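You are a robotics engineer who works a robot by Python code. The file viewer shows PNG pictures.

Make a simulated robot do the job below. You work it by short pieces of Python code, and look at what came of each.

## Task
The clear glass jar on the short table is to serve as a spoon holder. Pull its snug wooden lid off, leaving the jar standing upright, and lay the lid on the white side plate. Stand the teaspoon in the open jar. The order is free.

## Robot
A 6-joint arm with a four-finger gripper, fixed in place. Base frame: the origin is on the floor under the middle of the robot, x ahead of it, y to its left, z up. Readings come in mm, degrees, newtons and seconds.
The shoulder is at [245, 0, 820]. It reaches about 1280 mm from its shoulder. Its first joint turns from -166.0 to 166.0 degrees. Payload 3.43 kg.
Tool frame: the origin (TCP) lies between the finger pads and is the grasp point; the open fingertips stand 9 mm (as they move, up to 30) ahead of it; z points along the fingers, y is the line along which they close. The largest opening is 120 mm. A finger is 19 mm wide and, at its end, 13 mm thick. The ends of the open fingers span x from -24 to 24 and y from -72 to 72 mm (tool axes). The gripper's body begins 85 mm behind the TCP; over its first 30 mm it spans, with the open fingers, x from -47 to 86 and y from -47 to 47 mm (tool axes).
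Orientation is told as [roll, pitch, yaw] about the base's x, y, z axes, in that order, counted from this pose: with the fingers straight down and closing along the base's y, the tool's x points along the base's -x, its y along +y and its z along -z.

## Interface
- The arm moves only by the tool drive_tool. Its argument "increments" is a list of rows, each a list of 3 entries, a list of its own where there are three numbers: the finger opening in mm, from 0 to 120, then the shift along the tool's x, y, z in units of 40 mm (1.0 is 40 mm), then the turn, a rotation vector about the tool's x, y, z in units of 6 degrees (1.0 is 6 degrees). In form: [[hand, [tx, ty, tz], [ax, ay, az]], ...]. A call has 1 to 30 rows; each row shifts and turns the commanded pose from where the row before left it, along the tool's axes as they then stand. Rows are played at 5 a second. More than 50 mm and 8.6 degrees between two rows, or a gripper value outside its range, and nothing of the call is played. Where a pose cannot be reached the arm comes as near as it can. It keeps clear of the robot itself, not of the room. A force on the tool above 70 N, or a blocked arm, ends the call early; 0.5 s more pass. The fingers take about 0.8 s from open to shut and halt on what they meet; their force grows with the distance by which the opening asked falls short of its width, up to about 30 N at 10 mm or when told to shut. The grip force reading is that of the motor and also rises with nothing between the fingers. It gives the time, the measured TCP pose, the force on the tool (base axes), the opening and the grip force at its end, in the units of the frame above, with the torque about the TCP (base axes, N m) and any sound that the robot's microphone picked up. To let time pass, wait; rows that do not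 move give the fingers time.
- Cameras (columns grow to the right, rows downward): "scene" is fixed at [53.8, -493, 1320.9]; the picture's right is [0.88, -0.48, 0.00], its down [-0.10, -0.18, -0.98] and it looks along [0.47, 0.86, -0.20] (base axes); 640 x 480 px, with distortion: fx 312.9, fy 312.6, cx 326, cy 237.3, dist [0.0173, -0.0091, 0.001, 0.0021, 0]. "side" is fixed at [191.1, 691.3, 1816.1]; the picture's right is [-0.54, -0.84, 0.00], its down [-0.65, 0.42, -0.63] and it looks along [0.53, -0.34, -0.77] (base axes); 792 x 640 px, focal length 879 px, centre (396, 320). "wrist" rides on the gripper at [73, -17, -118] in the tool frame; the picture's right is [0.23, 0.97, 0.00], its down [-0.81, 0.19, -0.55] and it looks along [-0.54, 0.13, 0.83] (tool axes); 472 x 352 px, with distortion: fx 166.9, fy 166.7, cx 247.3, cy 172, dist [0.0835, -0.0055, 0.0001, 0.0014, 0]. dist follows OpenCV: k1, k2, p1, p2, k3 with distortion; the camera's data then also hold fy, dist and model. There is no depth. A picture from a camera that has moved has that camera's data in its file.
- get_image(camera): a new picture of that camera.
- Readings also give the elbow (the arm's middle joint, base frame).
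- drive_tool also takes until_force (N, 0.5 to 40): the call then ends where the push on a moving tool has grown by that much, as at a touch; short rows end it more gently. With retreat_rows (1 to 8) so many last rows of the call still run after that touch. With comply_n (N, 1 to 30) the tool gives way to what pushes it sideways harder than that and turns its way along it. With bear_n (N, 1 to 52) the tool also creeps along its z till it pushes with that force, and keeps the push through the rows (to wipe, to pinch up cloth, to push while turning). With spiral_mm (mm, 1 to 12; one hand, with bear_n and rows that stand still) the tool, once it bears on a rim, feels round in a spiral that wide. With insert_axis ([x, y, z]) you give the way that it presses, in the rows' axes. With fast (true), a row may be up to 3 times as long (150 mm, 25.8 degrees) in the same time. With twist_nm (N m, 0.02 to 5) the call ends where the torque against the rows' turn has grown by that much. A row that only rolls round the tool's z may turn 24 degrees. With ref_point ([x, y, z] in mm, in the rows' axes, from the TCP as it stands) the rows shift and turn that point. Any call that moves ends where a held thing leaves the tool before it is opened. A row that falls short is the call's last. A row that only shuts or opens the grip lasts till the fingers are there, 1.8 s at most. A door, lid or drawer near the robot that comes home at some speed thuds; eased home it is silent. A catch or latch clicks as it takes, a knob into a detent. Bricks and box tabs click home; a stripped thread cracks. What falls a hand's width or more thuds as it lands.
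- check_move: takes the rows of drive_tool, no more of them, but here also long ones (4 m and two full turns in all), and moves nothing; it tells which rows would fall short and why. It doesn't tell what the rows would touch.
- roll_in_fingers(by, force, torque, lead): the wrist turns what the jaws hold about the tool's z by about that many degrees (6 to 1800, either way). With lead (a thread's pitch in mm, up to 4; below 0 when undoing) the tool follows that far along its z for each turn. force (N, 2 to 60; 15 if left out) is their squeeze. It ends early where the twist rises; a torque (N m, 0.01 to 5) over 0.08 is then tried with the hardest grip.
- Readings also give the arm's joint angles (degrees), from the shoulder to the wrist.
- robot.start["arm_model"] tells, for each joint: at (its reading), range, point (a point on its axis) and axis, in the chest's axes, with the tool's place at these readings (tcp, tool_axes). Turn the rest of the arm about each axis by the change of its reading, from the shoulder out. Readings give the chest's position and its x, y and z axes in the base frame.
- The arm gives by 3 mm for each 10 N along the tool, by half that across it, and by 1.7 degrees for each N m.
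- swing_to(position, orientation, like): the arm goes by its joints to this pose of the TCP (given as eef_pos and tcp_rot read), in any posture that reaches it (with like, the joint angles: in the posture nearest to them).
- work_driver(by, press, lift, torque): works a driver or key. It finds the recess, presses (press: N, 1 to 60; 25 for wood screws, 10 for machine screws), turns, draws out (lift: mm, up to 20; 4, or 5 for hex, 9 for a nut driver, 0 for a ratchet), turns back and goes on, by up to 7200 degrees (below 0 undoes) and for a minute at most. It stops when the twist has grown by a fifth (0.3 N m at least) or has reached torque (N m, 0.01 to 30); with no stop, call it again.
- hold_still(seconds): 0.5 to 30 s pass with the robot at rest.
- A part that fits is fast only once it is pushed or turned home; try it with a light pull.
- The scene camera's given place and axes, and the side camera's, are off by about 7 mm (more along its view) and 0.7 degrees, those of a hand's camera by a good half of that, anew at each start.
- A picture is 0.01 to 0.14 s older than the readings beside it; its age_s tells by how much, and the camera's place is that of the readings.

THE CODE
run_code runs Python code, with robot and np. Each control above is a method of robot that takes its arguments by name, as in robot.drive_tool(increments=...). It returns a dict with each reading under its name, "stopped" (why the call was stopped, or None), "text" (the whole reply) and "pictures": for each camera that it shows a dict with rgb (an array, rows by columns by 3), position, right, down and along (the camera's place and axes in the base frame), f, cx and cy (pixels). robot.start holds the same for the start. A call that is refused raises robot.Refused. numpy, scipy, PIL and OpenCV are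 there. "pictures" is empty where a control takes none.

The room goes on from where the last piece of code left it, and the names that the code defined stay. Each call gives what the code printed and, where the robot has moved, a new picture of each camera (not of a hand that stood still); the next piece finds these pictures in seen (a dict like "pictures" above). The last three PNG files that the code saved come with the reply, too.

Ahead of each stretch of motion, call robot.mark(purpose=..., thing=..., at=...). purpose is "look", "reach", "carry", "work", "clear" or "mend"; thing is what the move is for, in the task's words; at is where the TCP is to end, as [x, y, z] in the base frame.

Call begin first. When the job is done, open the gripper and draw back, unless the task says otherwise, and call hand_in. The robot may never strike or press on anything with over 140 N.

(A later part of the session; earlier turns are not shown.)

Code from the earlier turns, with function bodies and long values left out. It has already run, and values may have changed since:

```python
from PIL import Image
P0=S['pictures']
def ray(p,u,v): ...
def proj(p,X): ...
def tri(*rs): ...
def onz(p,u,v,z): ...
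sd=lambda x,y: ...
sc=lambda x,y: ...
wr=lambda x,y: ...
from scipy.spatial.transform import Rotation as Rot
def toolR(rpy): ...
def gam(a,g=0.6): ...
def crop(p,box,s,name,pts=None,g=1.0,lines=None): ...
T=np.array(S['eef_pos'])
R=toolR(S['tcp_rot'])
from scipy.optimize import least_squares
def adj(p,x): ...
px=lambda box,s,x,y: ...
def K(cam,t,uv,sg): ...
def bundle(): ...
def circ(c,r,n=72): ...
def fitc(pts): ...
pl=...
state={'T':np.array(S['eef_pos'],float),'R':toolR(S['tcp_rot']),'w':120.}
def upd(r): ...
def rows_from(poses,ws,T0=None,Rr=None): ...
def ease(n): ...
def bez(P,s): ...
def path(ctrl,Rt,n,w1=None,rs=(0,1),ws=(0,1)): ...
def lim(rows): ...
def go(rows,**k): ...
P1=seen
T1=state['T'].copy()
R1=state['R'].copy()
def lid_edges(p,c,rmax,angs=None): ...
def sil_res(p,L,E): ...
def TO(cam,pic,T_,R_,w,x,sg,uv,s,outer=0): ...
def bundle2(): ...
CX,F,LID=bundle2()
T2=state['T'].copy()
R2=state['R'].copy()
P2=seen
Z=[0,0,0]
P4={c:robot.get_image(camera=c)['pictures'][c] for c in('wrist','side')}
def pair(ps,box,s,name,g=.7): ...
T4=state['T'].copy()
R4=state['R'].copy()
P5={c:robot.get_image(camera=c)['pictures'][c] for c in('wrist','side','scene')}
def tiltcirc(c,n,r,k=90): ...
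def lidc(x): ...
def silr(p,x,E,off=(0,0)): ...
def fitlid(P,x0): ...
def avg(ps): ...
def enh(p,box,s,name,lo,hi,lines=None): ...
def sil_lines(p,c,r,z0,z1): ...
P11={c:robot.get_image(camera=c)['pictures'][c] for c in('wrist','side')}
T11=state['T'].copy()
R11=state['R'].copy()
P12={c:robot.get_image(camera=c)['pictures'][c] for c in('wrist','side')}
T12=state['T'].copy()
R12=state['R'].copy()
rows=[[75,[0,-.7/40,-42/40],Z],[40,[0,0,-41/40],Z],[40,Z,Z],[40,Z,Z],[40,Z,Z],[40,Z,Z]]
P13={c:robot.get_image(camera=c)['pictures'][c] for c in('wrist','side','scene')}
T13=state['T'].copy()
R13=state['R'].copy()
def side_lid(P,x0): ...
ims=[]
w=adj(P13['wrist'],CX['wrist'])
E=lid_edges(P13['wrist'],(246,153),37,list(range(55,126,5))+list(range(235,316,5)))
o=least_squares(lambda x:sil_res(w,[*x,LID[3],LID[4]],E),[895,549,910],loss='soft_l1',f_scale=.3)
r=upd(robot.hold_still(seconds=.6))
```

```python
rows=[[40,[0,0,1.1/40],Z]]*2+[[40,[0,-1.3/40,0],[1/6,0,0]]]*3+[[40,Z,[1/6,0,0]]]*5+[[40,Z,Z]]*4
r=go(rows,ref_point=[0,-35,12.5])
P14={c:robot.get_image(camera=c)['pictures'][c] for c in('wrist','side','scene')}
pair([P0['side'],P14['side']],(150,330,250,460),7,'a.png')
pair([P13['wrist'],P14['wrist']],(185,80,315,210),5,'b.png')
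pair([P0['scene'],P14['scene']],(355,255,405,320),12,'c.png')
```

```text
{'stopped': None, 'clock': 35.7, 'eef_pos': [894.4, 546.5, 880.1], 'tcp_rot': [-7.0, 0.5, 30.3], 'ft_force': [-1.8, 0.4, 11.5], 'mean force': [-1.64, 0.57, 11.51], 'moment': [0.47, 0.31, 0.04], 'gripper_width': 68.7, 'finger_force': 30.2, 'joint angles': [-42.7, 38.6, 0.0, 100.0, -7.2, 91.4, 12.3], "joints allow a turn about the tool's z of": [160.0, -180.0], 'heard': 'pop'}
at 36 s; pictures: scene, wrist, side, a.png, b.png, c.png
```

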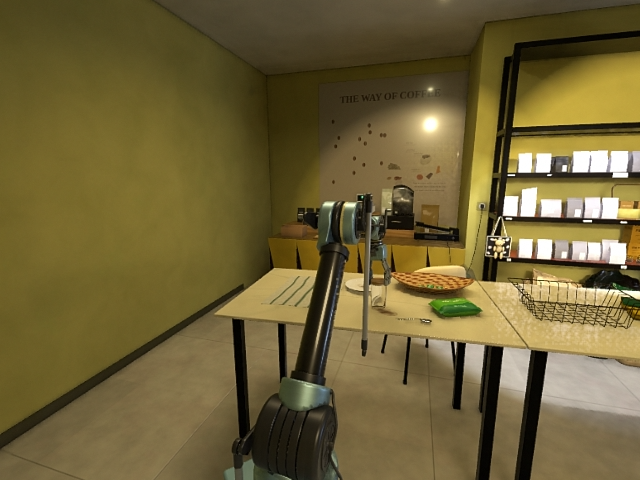

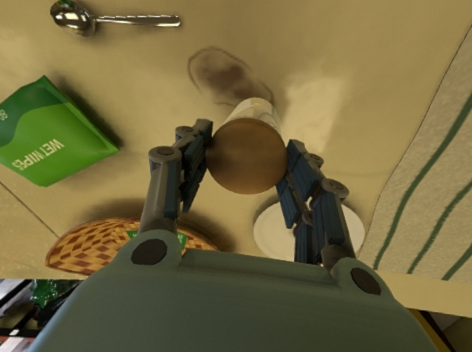

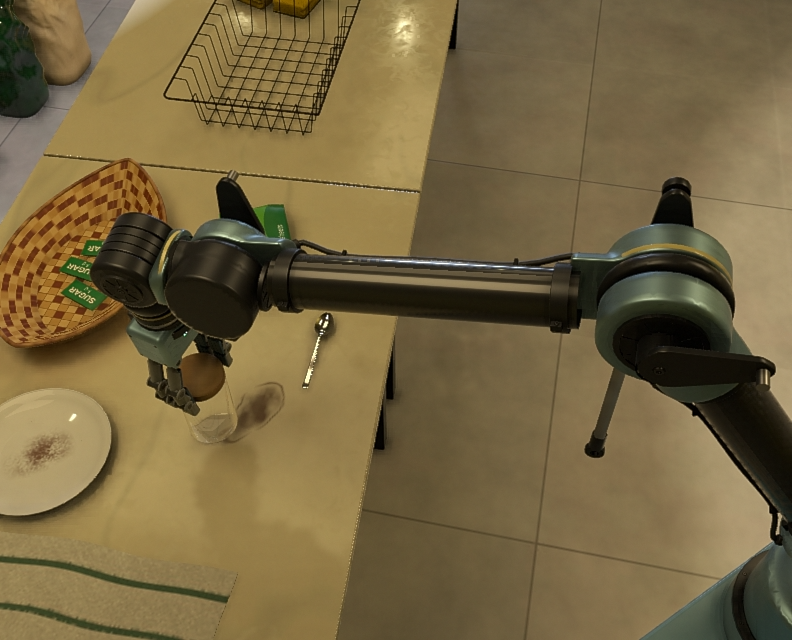

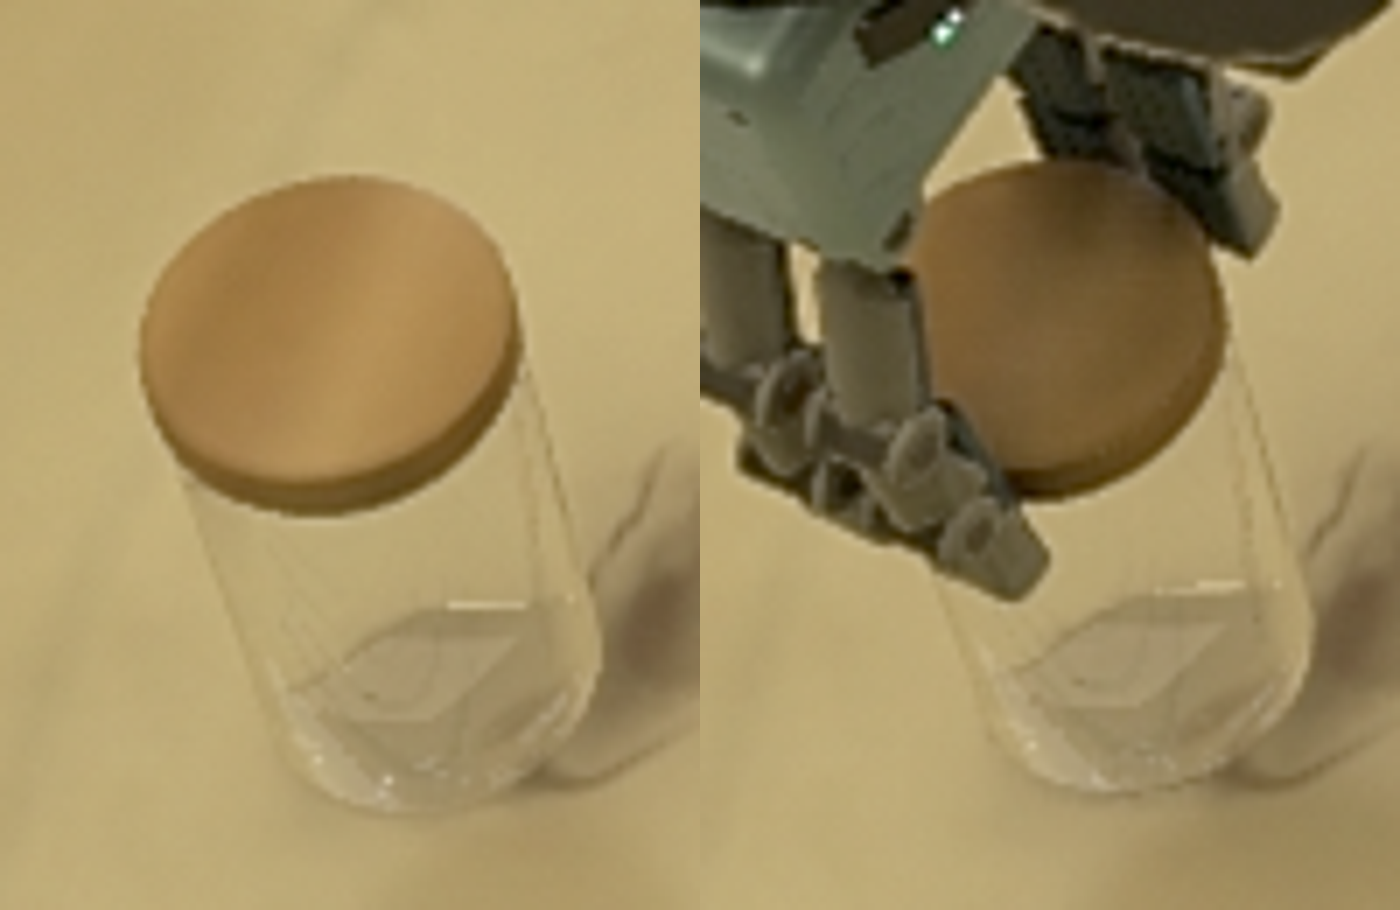

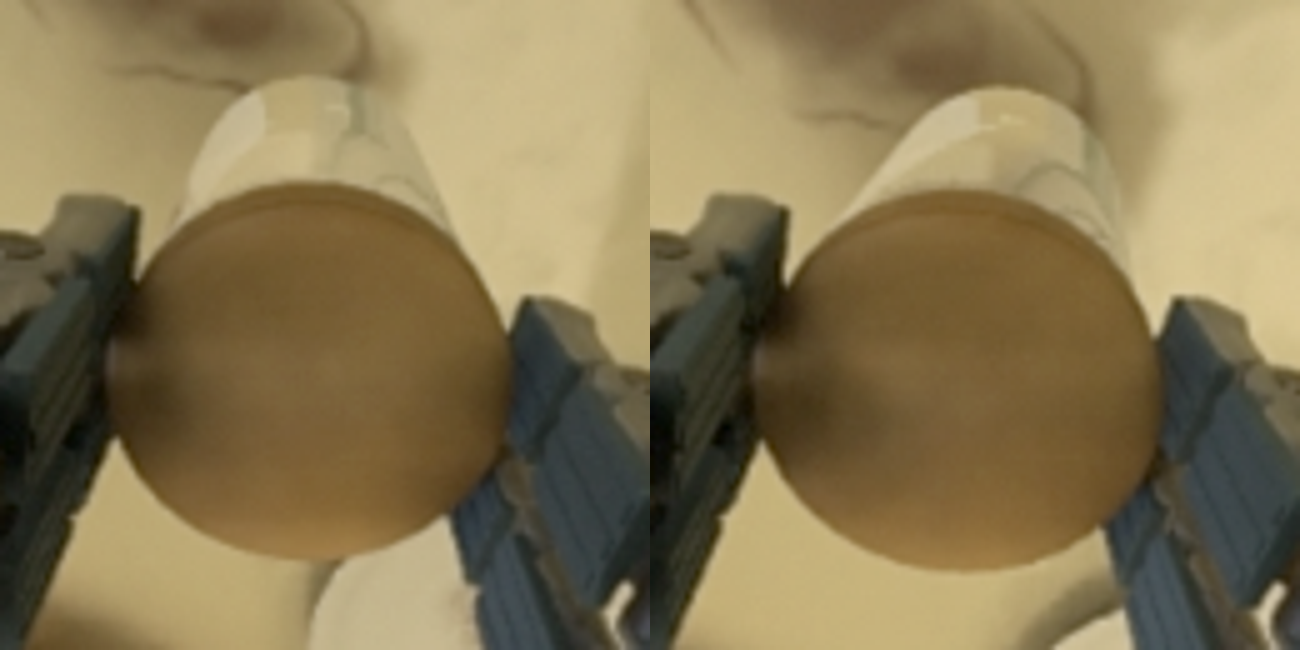

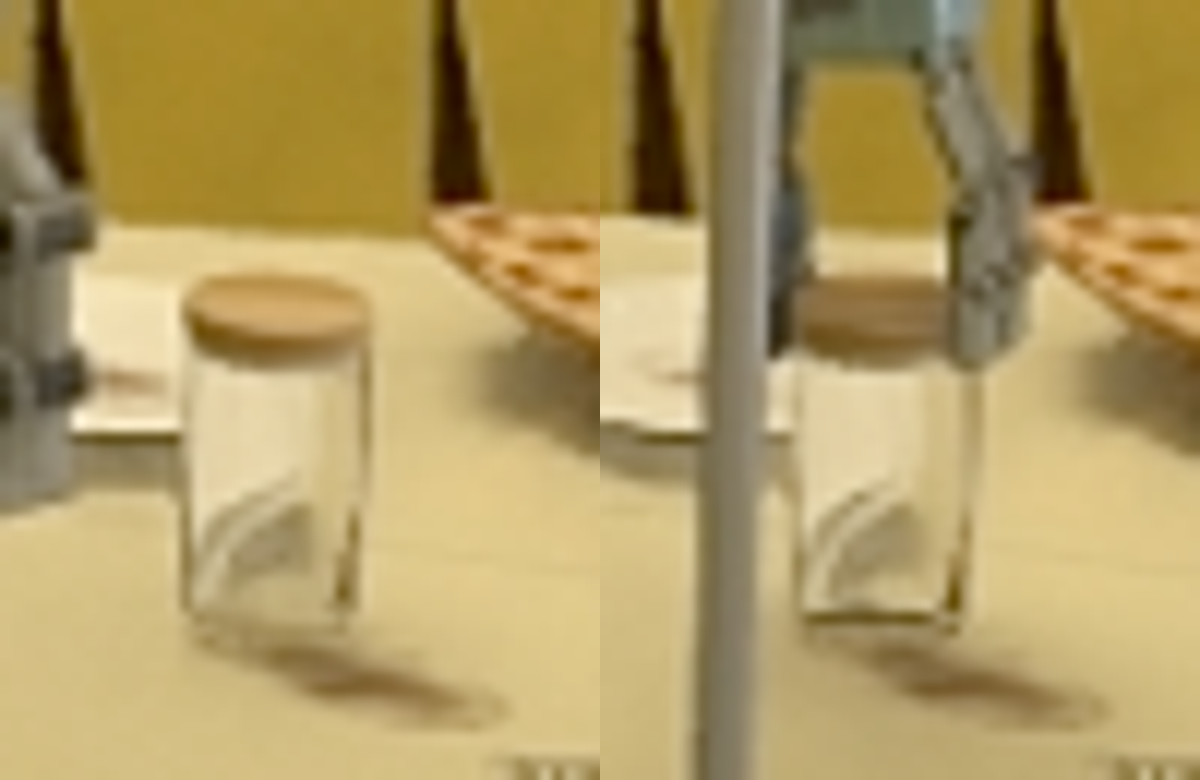

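```python
T14=state['T'].copy();R14=state['R'].copy()
np.set_printoptions(suppress=True)
# fixed wrist camera in the tool frame (mean of resting pictures)
Ms=[];ps=[]
for P,T_,R_ in((P0,T,R),(P1,T1,R1),(P2,T2,R2),(P4,T4,R4),(P11,T11,R11),(P12,T12,R12),(P13,T13,R13)):
    p=adj(P['wrist'],CX['wrist']); Ms.append(R_.T@np.stack([p['right'],p['down'],p['along']],1)); ps.append(R_.T@(p['position']-T_))
print(np.round(ps,1))
MW=Rot.from_matrix(Ms).mean().as_matrix(); PW=np.mean(ps,0)
def wcam(p,T_,R_):
    q=dict(p); q['position']=T_+R_@PW; q['right'],q['down'],q['along']=(R_@MW).T; return q
def fitlid2(P,T_,R_,x0,rw=37,cw=(246,153)):
    w=wcam(P['wrist'],T_,R_); s=adj(P['side'],CX['side'])
    Ew=lid_edges(P['wrist'],cw,rw,list(range(55,131,5))+list(range(230,331,5)))
    c=proj(s,x0[:3]-[0,0,5])[0]
    Es=lid_edges(P['side'],c,25,list(range(-20,86,5))+list(range(235,256,5)))
    o=least_squares(lambda x:np.r_[silr(w,x,Ew),silr(s,x,Es,x[5:7]),x[5:7]/15],np.r_[x0,0,0],loss='soft_l1',f_scale=.2)
    x=o.x;Ls,n=lidc(x)
    tips=np.array([[0,y,26.8] for y in(-35.1,35.1)]);W=T_+tips@R_.T
    print(x.round(1),'in tool',(R_.T@(x[:3]-T_)).round(1),'n',np.degrees(R_.T@n).round(1)[:2],'tip depth',((x[:3]-W)@n).round(1))
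    return x,w,s
fitlid2(P4,T4,R4,np.array([893,547,877.,0,0]));fitlid2(P13,T13,R13,np.array([895,549,911.,0,0]))
x,w,s=fitlid2(P14,T14,R14,np.array([895,545,869.,0,0]),38,(246.5,155))
crop(w,(185,90,315,205),9,'a.png',None,.55,lines=lidc(x)[0])
enh(s,(160,340,245,455),10,'b.png',np.array([30,20,0]),[200,180,120])
```

```text
[[  71.7  -15.9 -114.9]
 [  71.6  -17.  -115.1]
 [  71.4  -16.  -115.1]
 [  71.6  -16.6 -114.2]
 [  70.1  -15.  -113.9]
 [  70.7  -17.1 -113.5]
 [  70.7  -14.7 -115.2]]
[895.1 546.8 878.2   0.1  -1.1   0.3   1.8] in tool [-2.2 -0.3 18.9] n [ 1.  -0.7] tip depth [7.4 8.3]
[895.4 548.4 913.9  -0.3  -0.1  -0.    2.1] in tool [ 0.7 -0.  11.9] n [0.8 0.2] tip depth [15.  14.8]
[895.1 544.8 871.4  -1.    3.2  -0.5   1.9] in tool [ 0.2 -0.7  8.8] n [-0.3 -3.8] tip depth [15.6 20.3]
at 36 s; pictures: a.png, b.png
```

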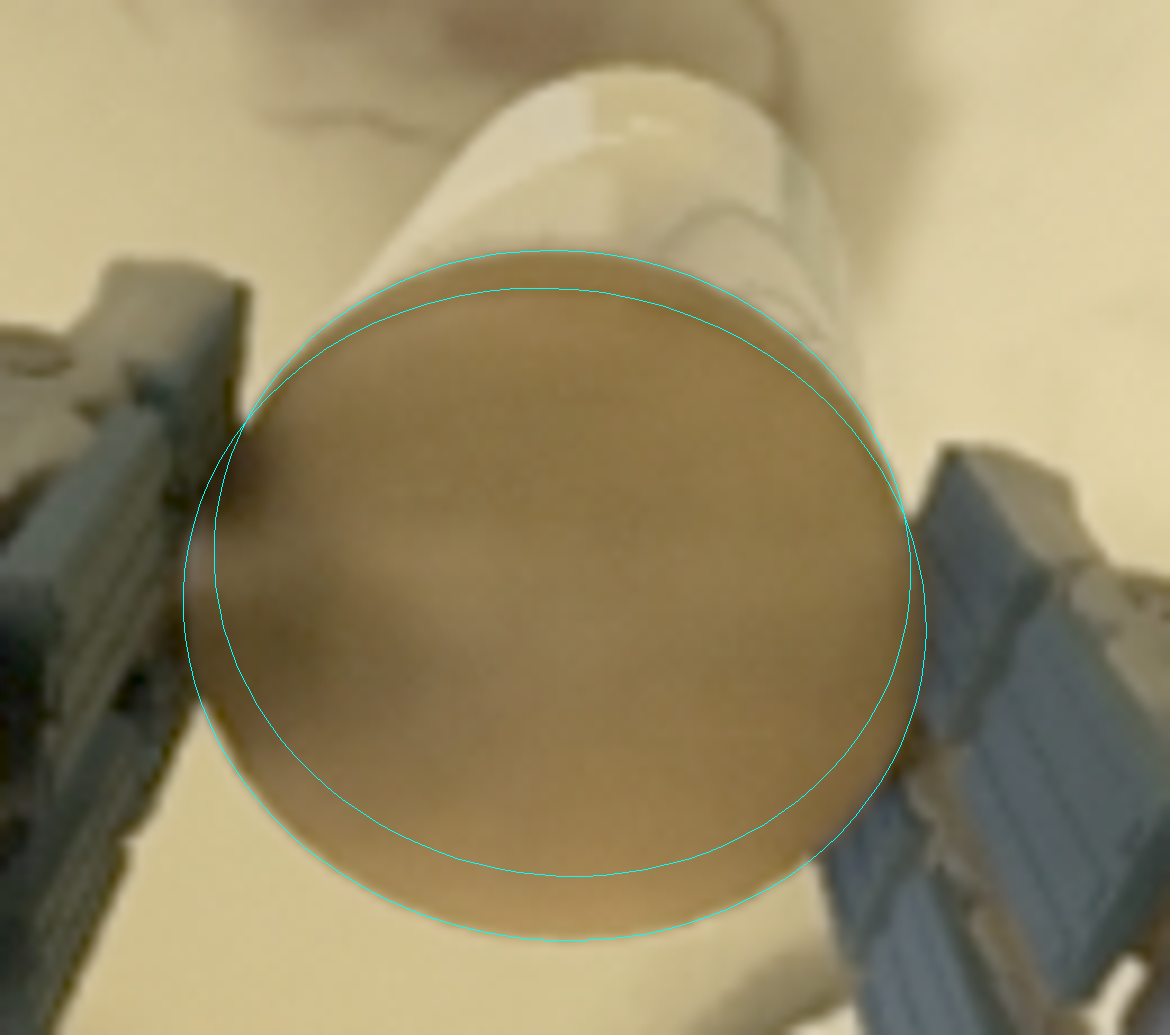

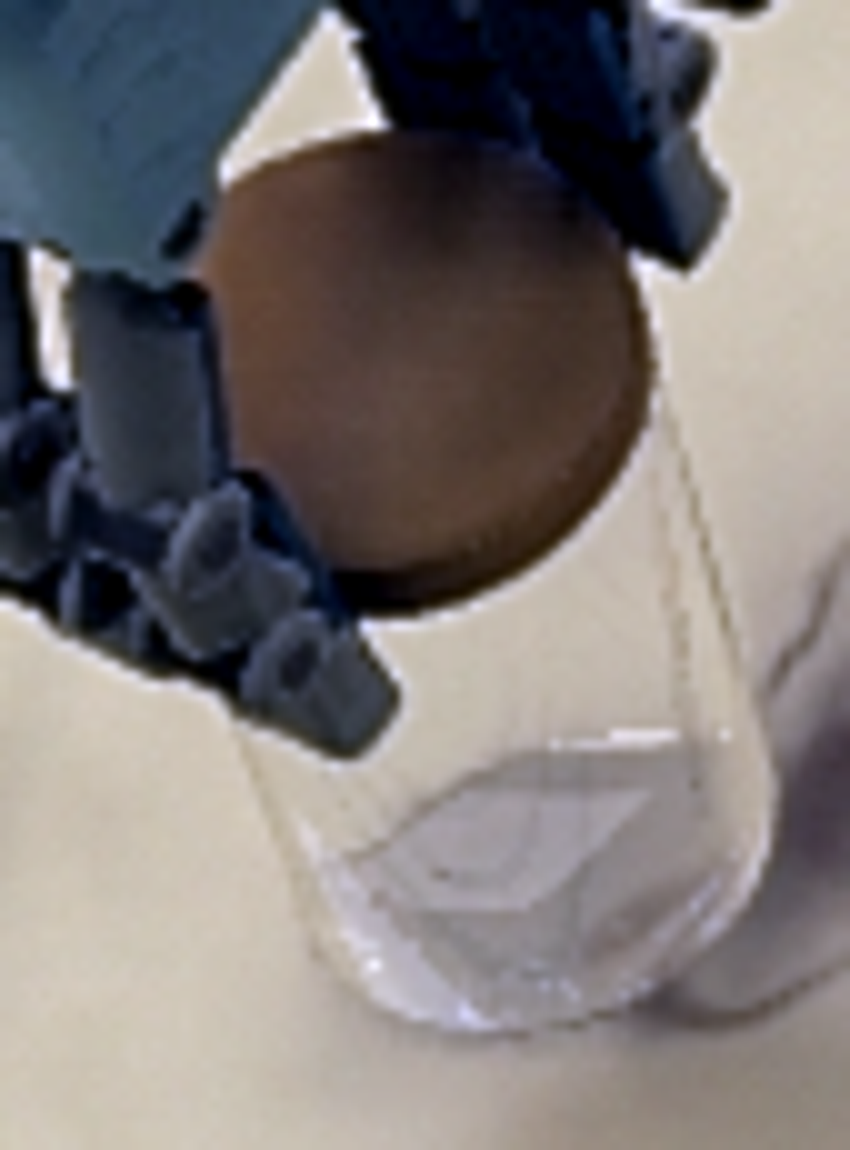

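```python
robot.mark(purpose="work",thing="wooden lid",at=[894,546,892])
pv=np.array([0,-35,11.]); Pw=T14+R14@pv; yh=toolR([0,0,30.3])[:,1]
poses=[]
for k,(a,dy,dz) in enumerate([(-.8,.7,1.2),(-1.9,1.5,2.2),(-3.1,2.2,3),(-4.3,2.6,4),(-4.3,2.6,6),(-4.3,2.6,8),(-4.3,2.6,9.5)]):
    Rk=R14@Rot.from_rotvec([np.radians(a),0,0]).as_matrix()
    poses.append((Pw+dy*yh+[0,0,dz]-Rk@pv,Rk))
rows=rows_from(poses,[40]*len(poses))+[[40,Z,Z]]*4
r=go(rows)
P15={c:robot.get_image(camera=c)['pictures'][c] for c in('wrist','side','scene')}
pair([P14['side'],P15['side']],(150,330,250,460),7,'a.png')
pair([P14['wrist'],P15['wrist']],(185,80,315,210),5,'b.png')
pair([P0['scene'],P15['scene']],(355,255,405,320),12,'c.png')
```

```text
{'stopped': None, 'clock': 38.0, 'eef_pos': [894.3, 549.0, 886.8], 'tcp_rot': [-3.8, 0.1, 30.1], 'ft_force': [-1.3, -1.0, -3.2], 'mean force': [0.17, -0.04, -2.8], 'moment': [-0.03, 0.01, -0.03], 'gripper_width': 68.7, 'finger_force': 29.6, 'joint angles': [-41.9, 38.0, 0.0, 99.4, -4.2, 90.4, 11.7], "joints allow a turn about the tool's z of": [160.0, -180.0]}
at 38 s; pictures: scene, wrist, side, a.png, b.png, c.png
```

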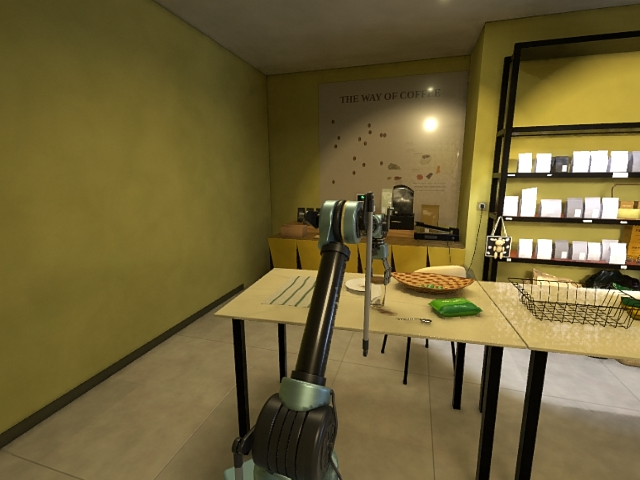

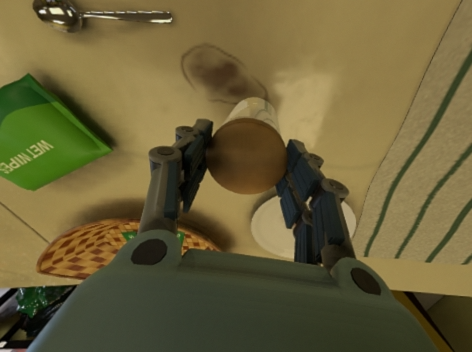

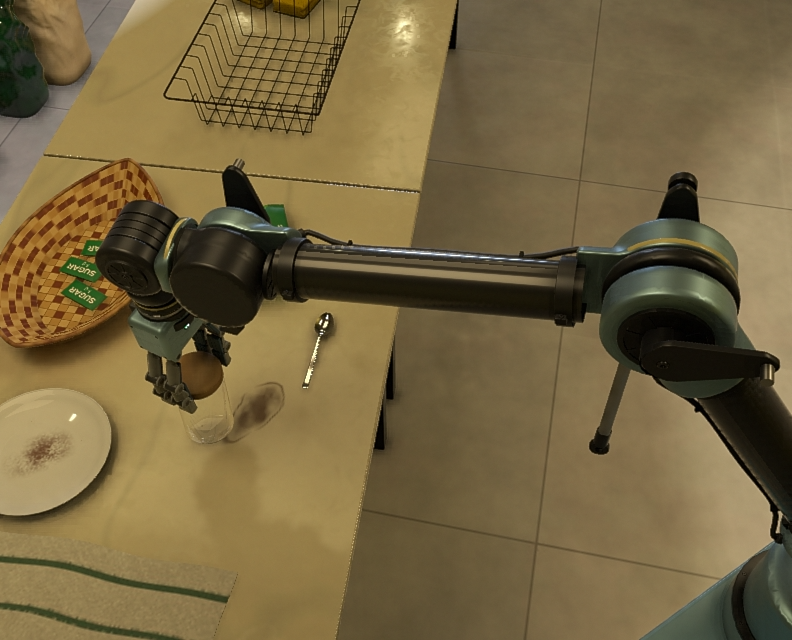

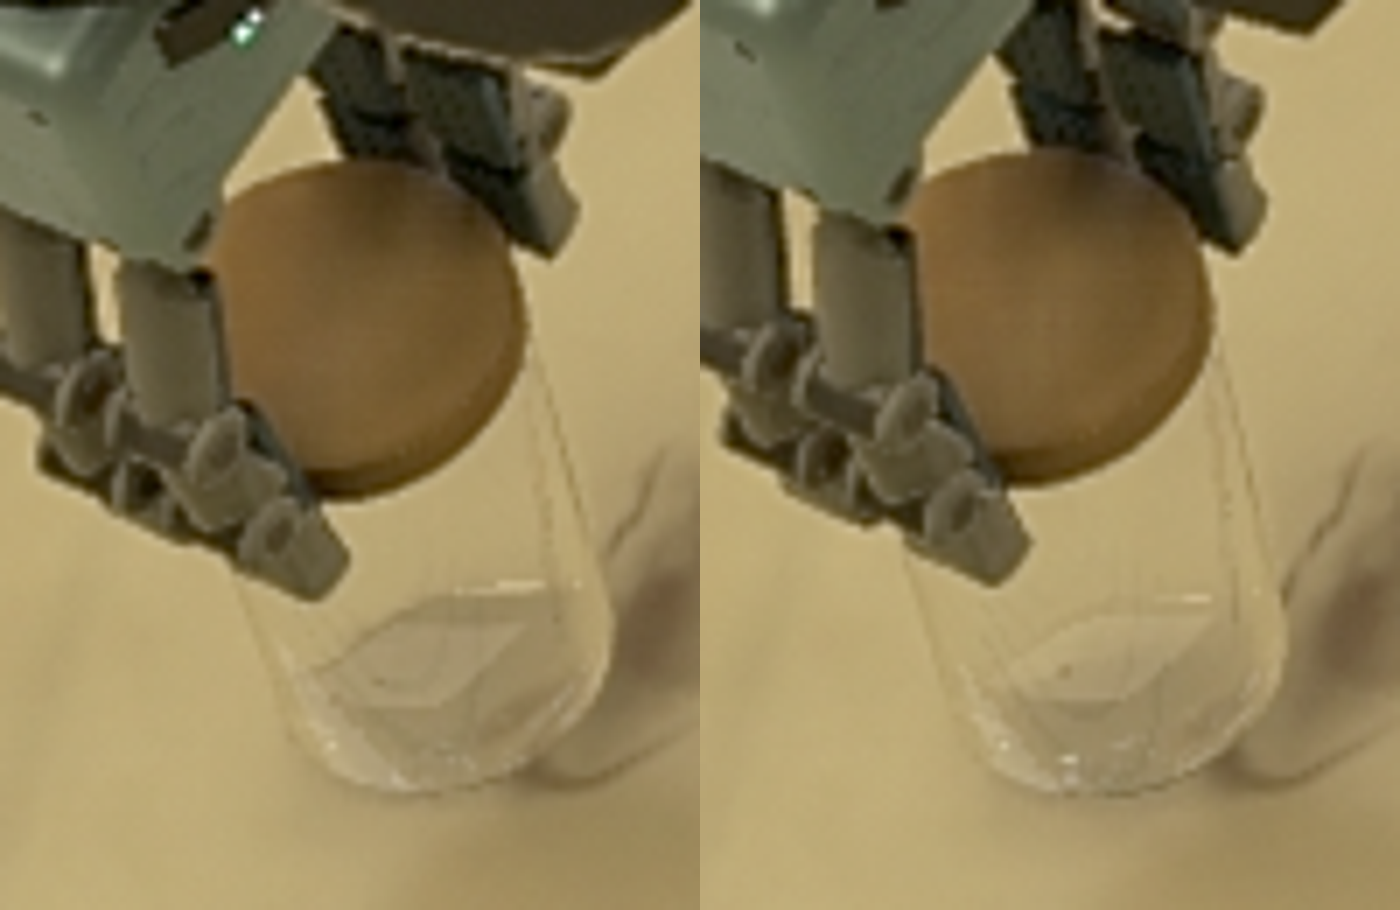

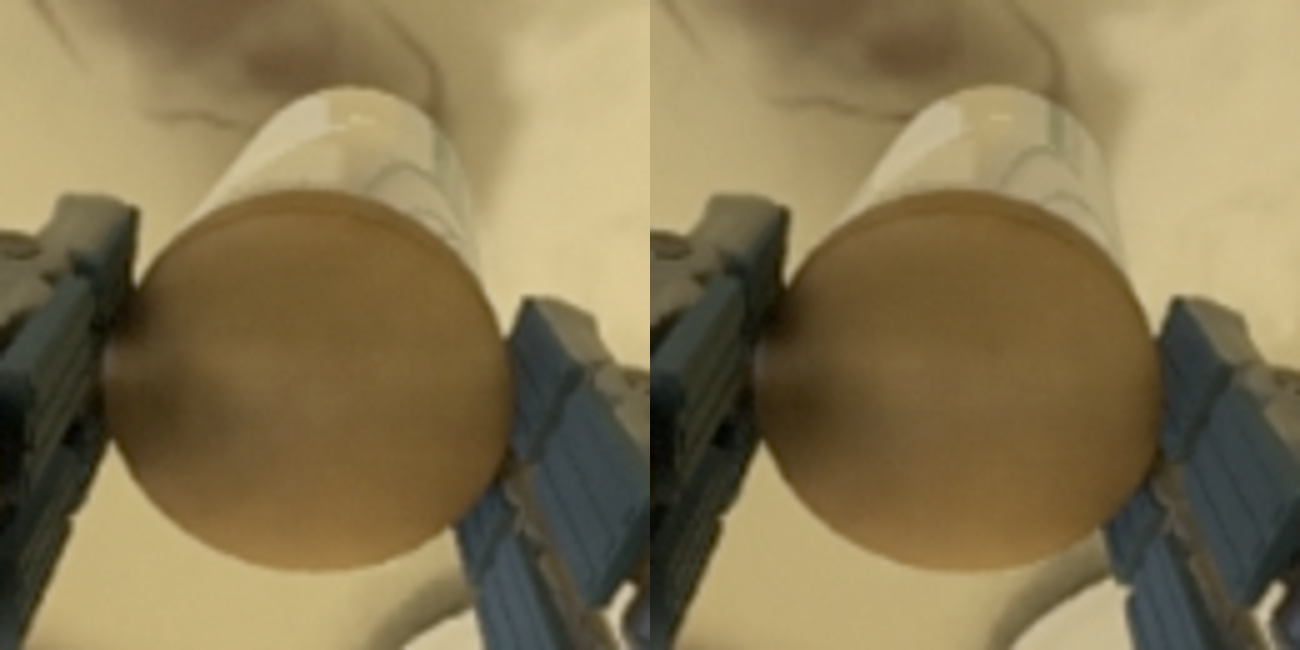

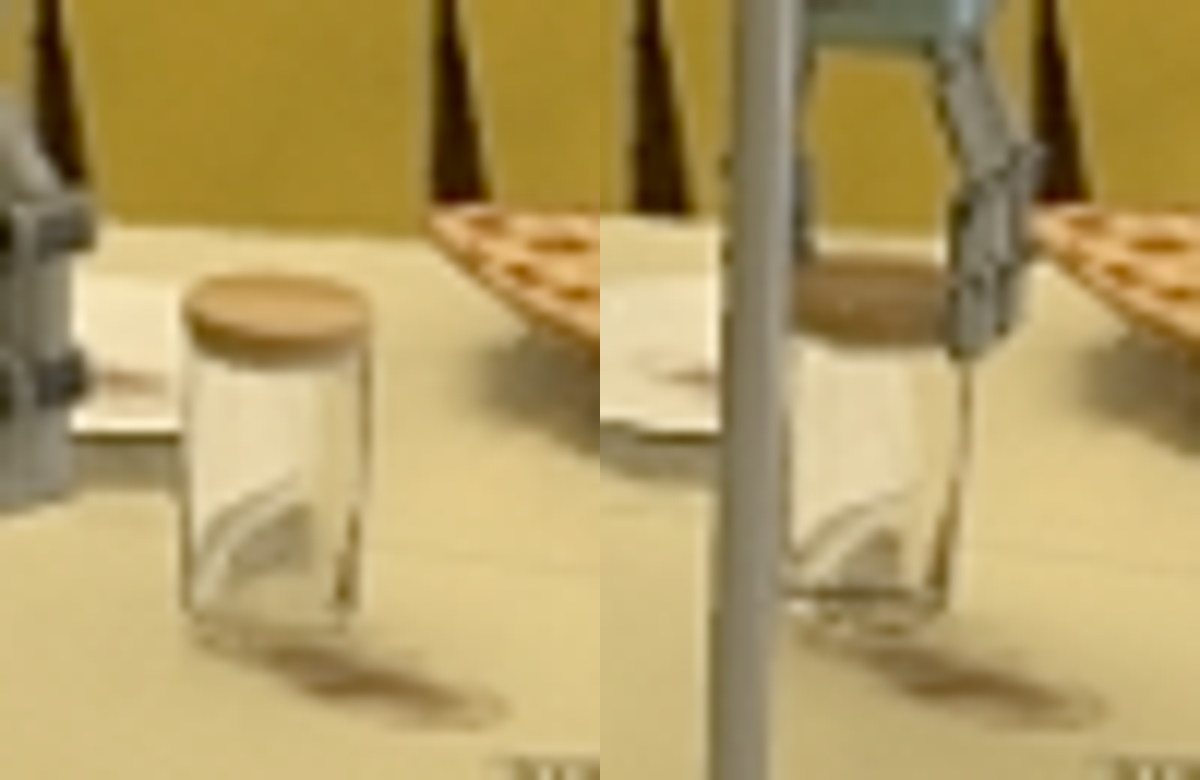

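```python
robot.mark(purpose="mend",thing="wooden lid",at=[892,551,889])
T15=state['T'].copy();R15=state['R'].copy()
Rl=toolR([0,0,30.1]); dn=np.array([0,0,-1.])
Rm=R15@Rot.from_rotvec([np.radians(-1.9),0,0]).as_matrix()
poses=[(T15+3*dn,R15),(T15+5.6*dn,R15),(T15+5.6*dn,R15),(T15+5.6*dn,R15),(T15+5.6*dn+.5*yh,R15),(T15+2*dn+1.5*yh,Rm),(T15-2*dn+2.5*yh,Rl),(T15-3*dn+2.5*yh,Rl)]
r=go(rows_from(poses,[40,40,40,40,83,83,83,83])); 
P16={c:robot.get_image(camera=c)['pictures'][c] for c in('wrist','side','scene')}
T16=state['T'].copy();R16=state['R'].copy()
x,w,s=fitlid2(P16,T16,R16,np.array([892,551,869.,0,0]),36,(246,152))
pair([P0['side'],P16['side']],(150,330,250,460),7,'a.png')
crop(w,(170,85,330,215),7,'b.png',None,.55,lines=lidc(x)[0])
```

```text
{'stopped': None, 'clock': 40.0, 'eef_pos': [892.9, 549.9, 890.6], 'tcp_rot': [0.3, 0.2, 30.1], 'ft_force': [0.6, -0.3, 0.6], 'moment': [-0.04, 0.03, 0.0], 'gripper_width': 82.3, 'finger_force': 0.1, 'joint angles': [-40.9, 37.4, 0.0, 99.2, -0.2, 89.5, 10.8], "joints allow a turn about the tool's z of": [160.0, -180.0]}
[893.5 549.5 871.8   0.2   0.1  -0.    1.8] in tool [-0.4 -0.7 18.8] n [-0.   0.3] tip depth [8.2 7.8]
at 40 s; pictures: scene, wrist, side, a.png, b.png
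```

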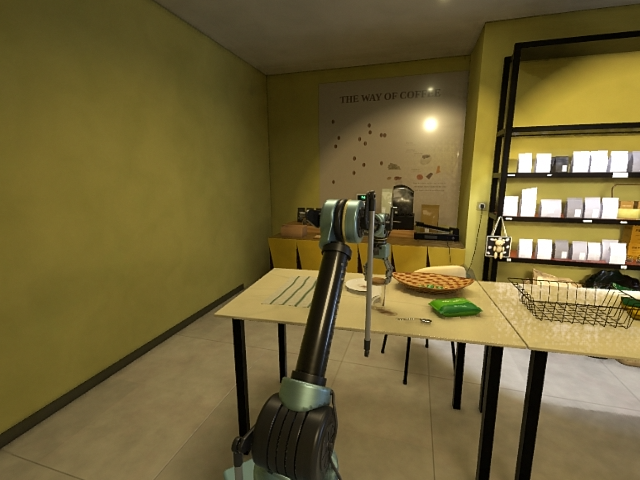

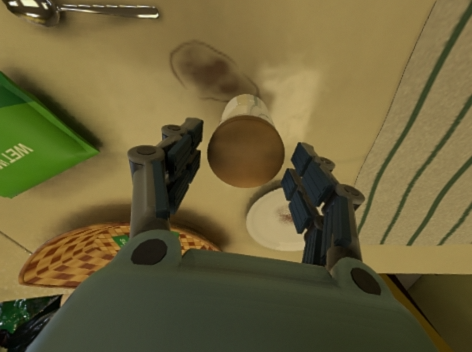

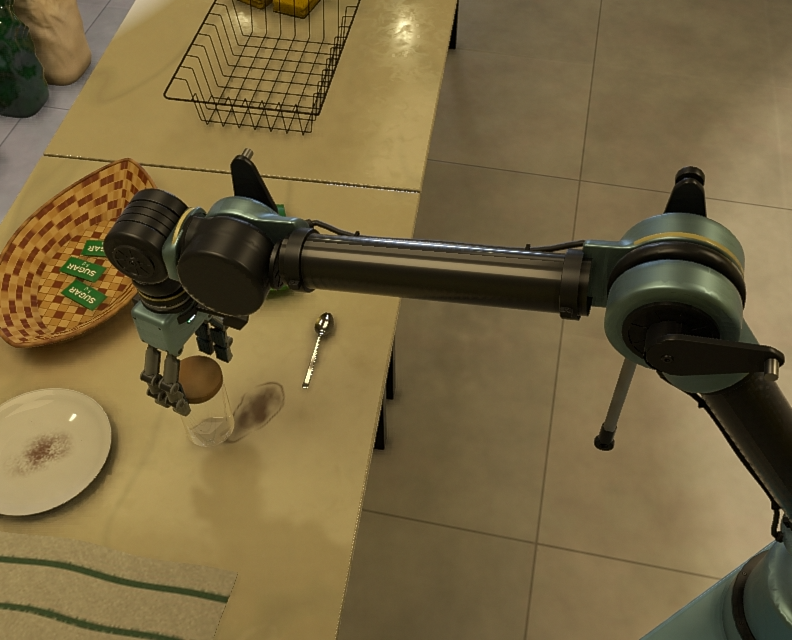

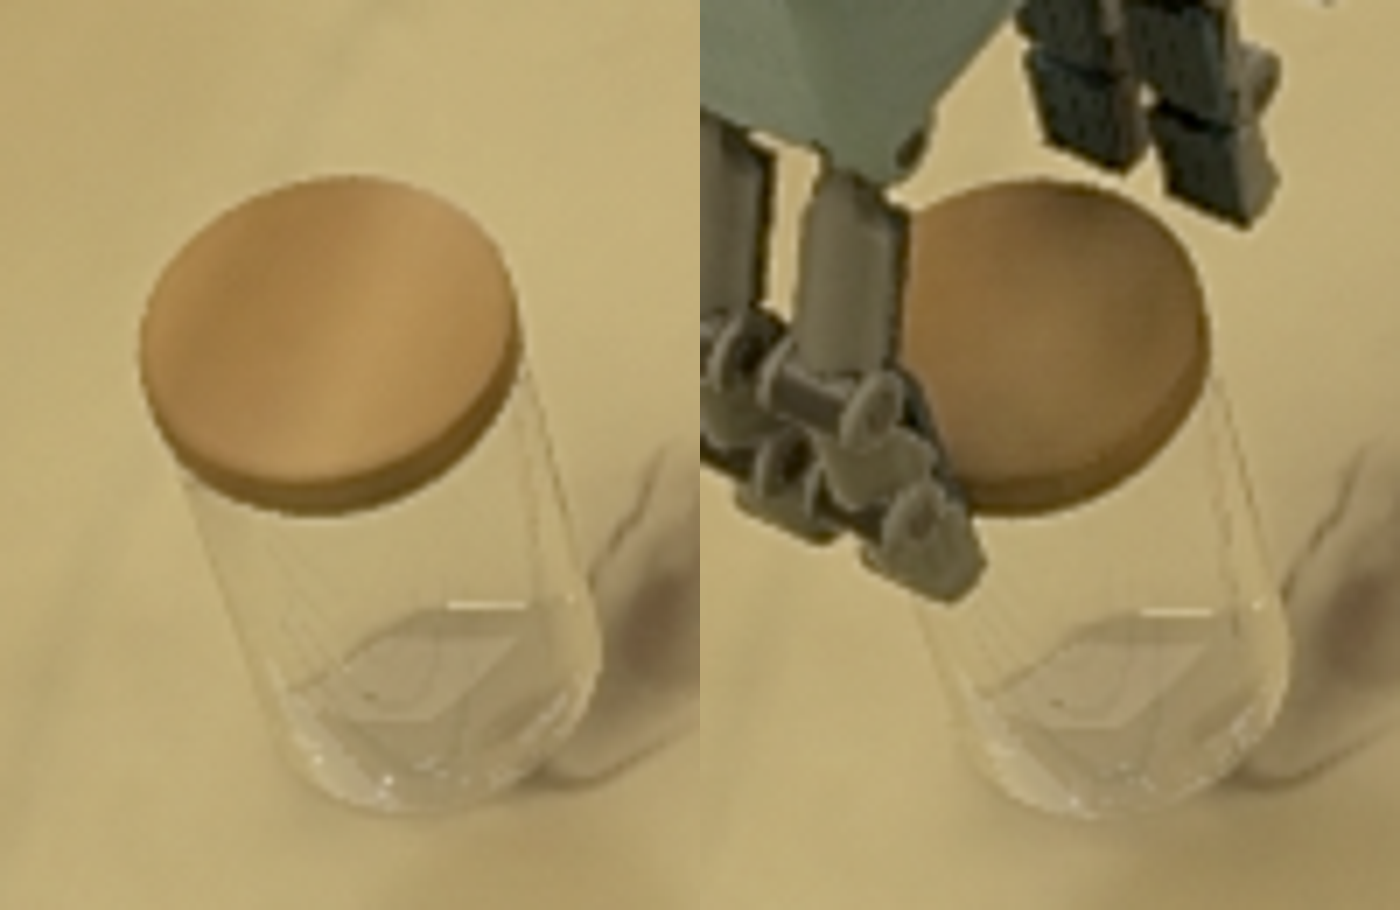

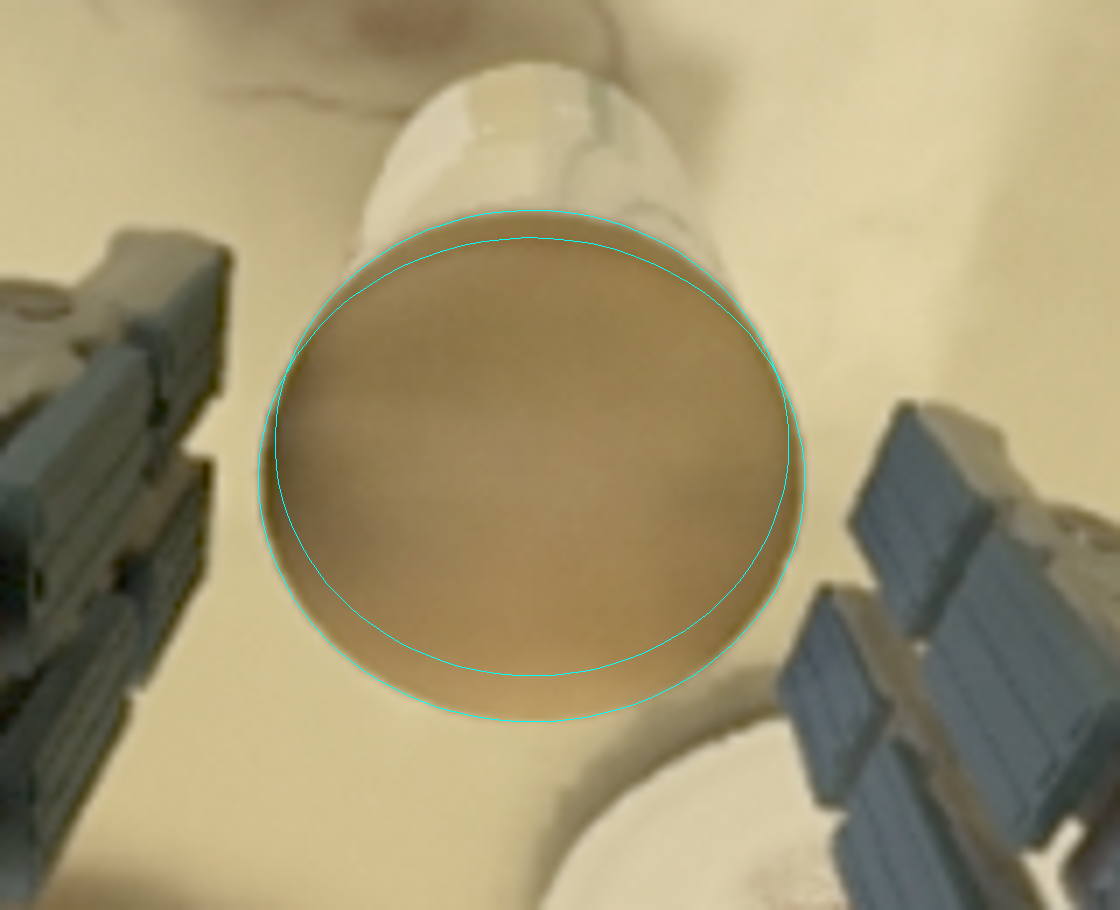

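```python
robot.mark(purpose="work",thing="wooden lid",at=[893,550,900])
r=go([[73,[0,-.5/40,-.7/40],Z],[64,Z,Z],[64,Z,Z]]+[[64,[0,0,-.05],Z]]*4+[[64,Z,Z]]*4)
P17={c:robot.get_image(camera=c)['pictures'][c] for c in('wrist','side','scene')}
pair([P16['side'],P17['side']],(150,330,250,460),7,'a.png')
pair([P16['wrist'],P17['wrist']],(185,80,315,210),5,'b.png')
```

```text
{'stopped': None, 'clock': 43.2, 'eef_pos': [894.0, 549.8, 897.8], 'tcp_rot': [0.3, 0.3, 30.2], 'ft_force': [-0.8, -0.6, 0.0], 'mean force': [0.31, 0.36, -0.31], 'moment': [0.01, -0.01, -0.01], 'gripper_width': 68.5, 'finger_force': 13.3, 'joint angles': [-40.9, 37.3, 0.0, 98.2, -0.1, 89.6, 10.7], "joints allow a turn about the tool's z of": [160.0, -180.0]}
at 43 s; pictures: scene, wrist, side, a.png, b.png
```

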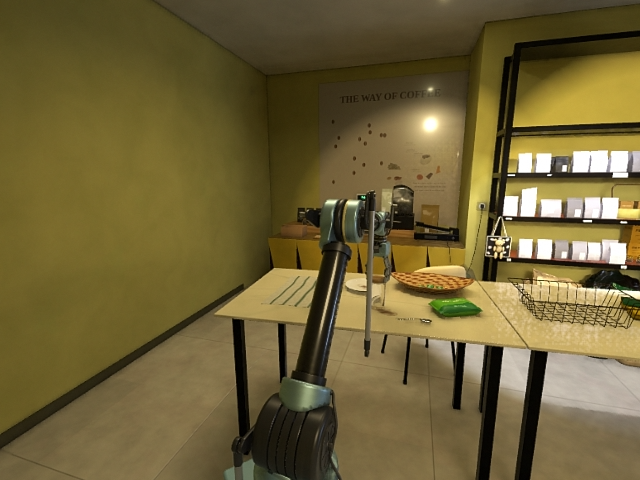

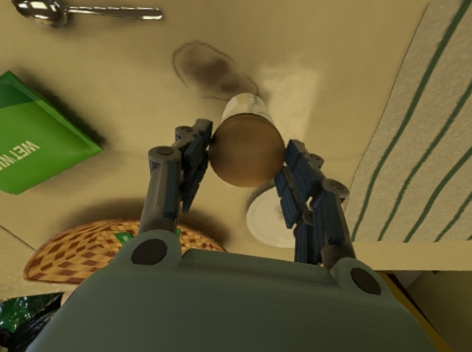

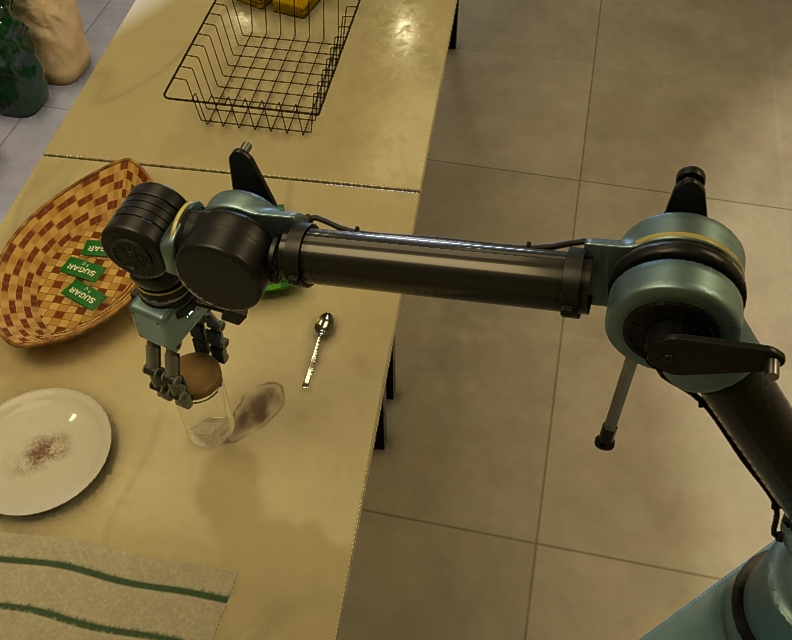

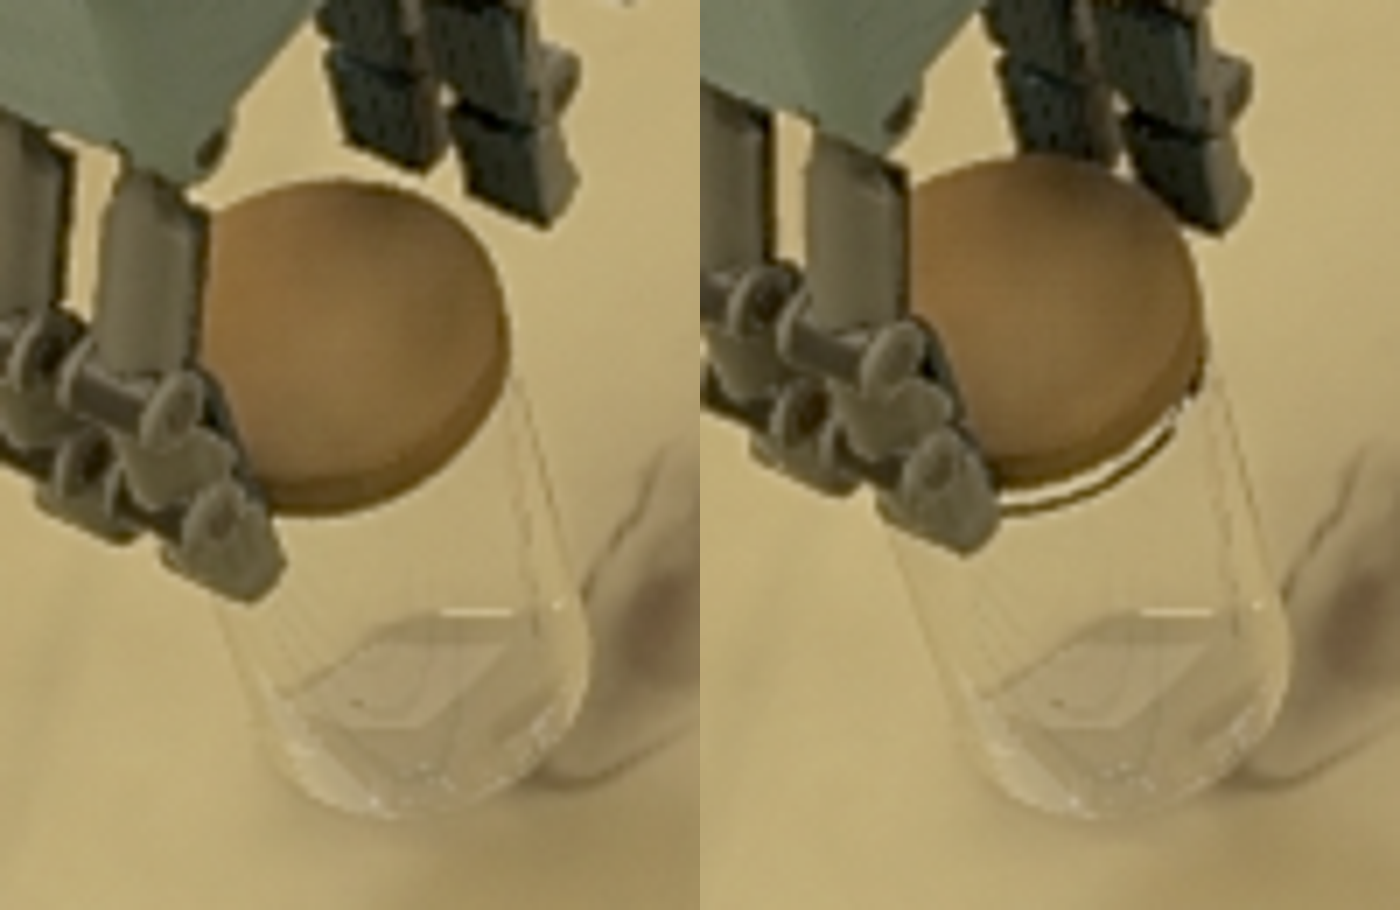

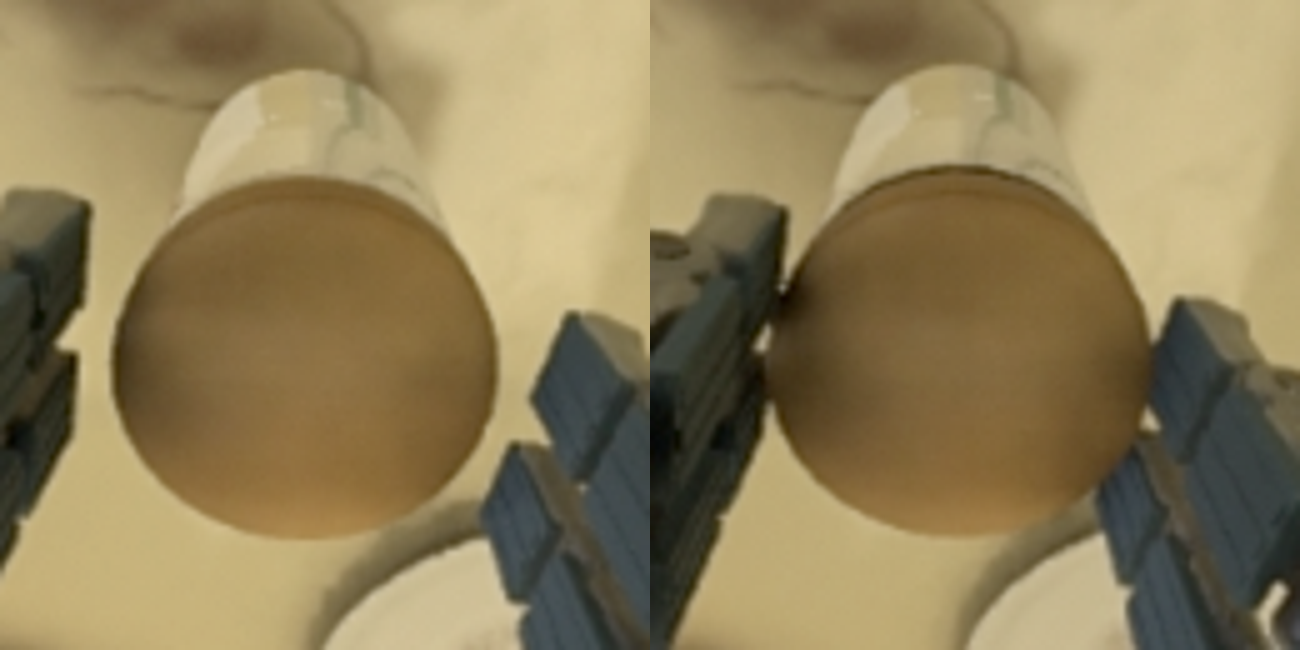

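```python
sp=adj(P0['side'],CX['side'])
for z in(755,762,770): print(z,fitc([onz(sp,*px((0,360),6,*q),z) for q in pl])[0])
pc=fitc([onz(sp,*px((0,360),6,*q),762) for q in pl])[0]
robot.mark(purpose="carry",thing="wooden lid",at=[float(pc[0]),float(pc[1]),790])
T0_=state['T'].copy(); Rl=toolR([0,0,30])
up=[(T0_+[0,0,d],state['R']) for d in(4,12)]
ctrl=[T0_+[0,0,12],T0_+[0,0,75],[pc[0]-5,pc[1]-12,960],[pc[0],pc[1],880],[pc[0],pc[1],808]]
ss=np.r_[np.arange(1,12)/12.5,.935,.975,1]
poses=up+[(bez(ctrl,s),Rl) for s in ss]
print(np.round([p[0] for p in poses]))
rows=rows_from(poses,[64]*len(poses)); print(lim(rows)); print(robot.check_move(increments=rows)['text'])
r=go(rows)
```

```text
755 [985.9 765.9 100.8]
762 [980.6 765.4 100.1]
770 [974.6 764.9  99.3]
[[894. 550. 902.]
 [894. 550. 910.]
 [897. 557. 927.]
 [904. 575. 939.]
 [914. 600. 945.]
 [926. 629. 946.]
 [938. 659. 942.]
 [949. 687. 933.]
 [959. 712. 921.]
 [967. 732. 905.]
 [973. 748. 886.]
 [977. 758. 865.]
 [980. 763. 843.]
 [980. 765. 827.]
 [981. 765. 815.]
 [981. 765. 808.]]
(np.float64(32.224639017315624), np.float64(0.46870614711979036))
would fall short: row 8, 9, 10, 11 (row 8: the arm is stretched; short by 16.0 mm and 0.0 degrees; no clear posture reaches the last pose from here; it does with the tool turned by [15.0, -26.0, 0.0] degrees about the base axes)
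{'stopped': None, 'clock': 45.3, 'eef_pos': [941.4, 672.6, 939.2], 'tcp_rot': [-0.1, 0.1, 30.1], 'ft_force': [-0.5, 0.1, -0.9], 'moment': [-0.03, -0.02, -0.01], 'gripper_width': 68.5, 'finger_force': 13.7, 'joint angles': [-44.7, 61.1, 0.0, 72.3, -0.6, 89.6, 14.5], 'out of reach, approached as far as the arm can': 'row 8 (row 8: the arm is stretched; short by 18.0 mm and 0.0 degrees)', "joints allow a turn about the tool's z of": [150.0, -180.0]}
at 45 s; pictures: scene, wrist, side
```

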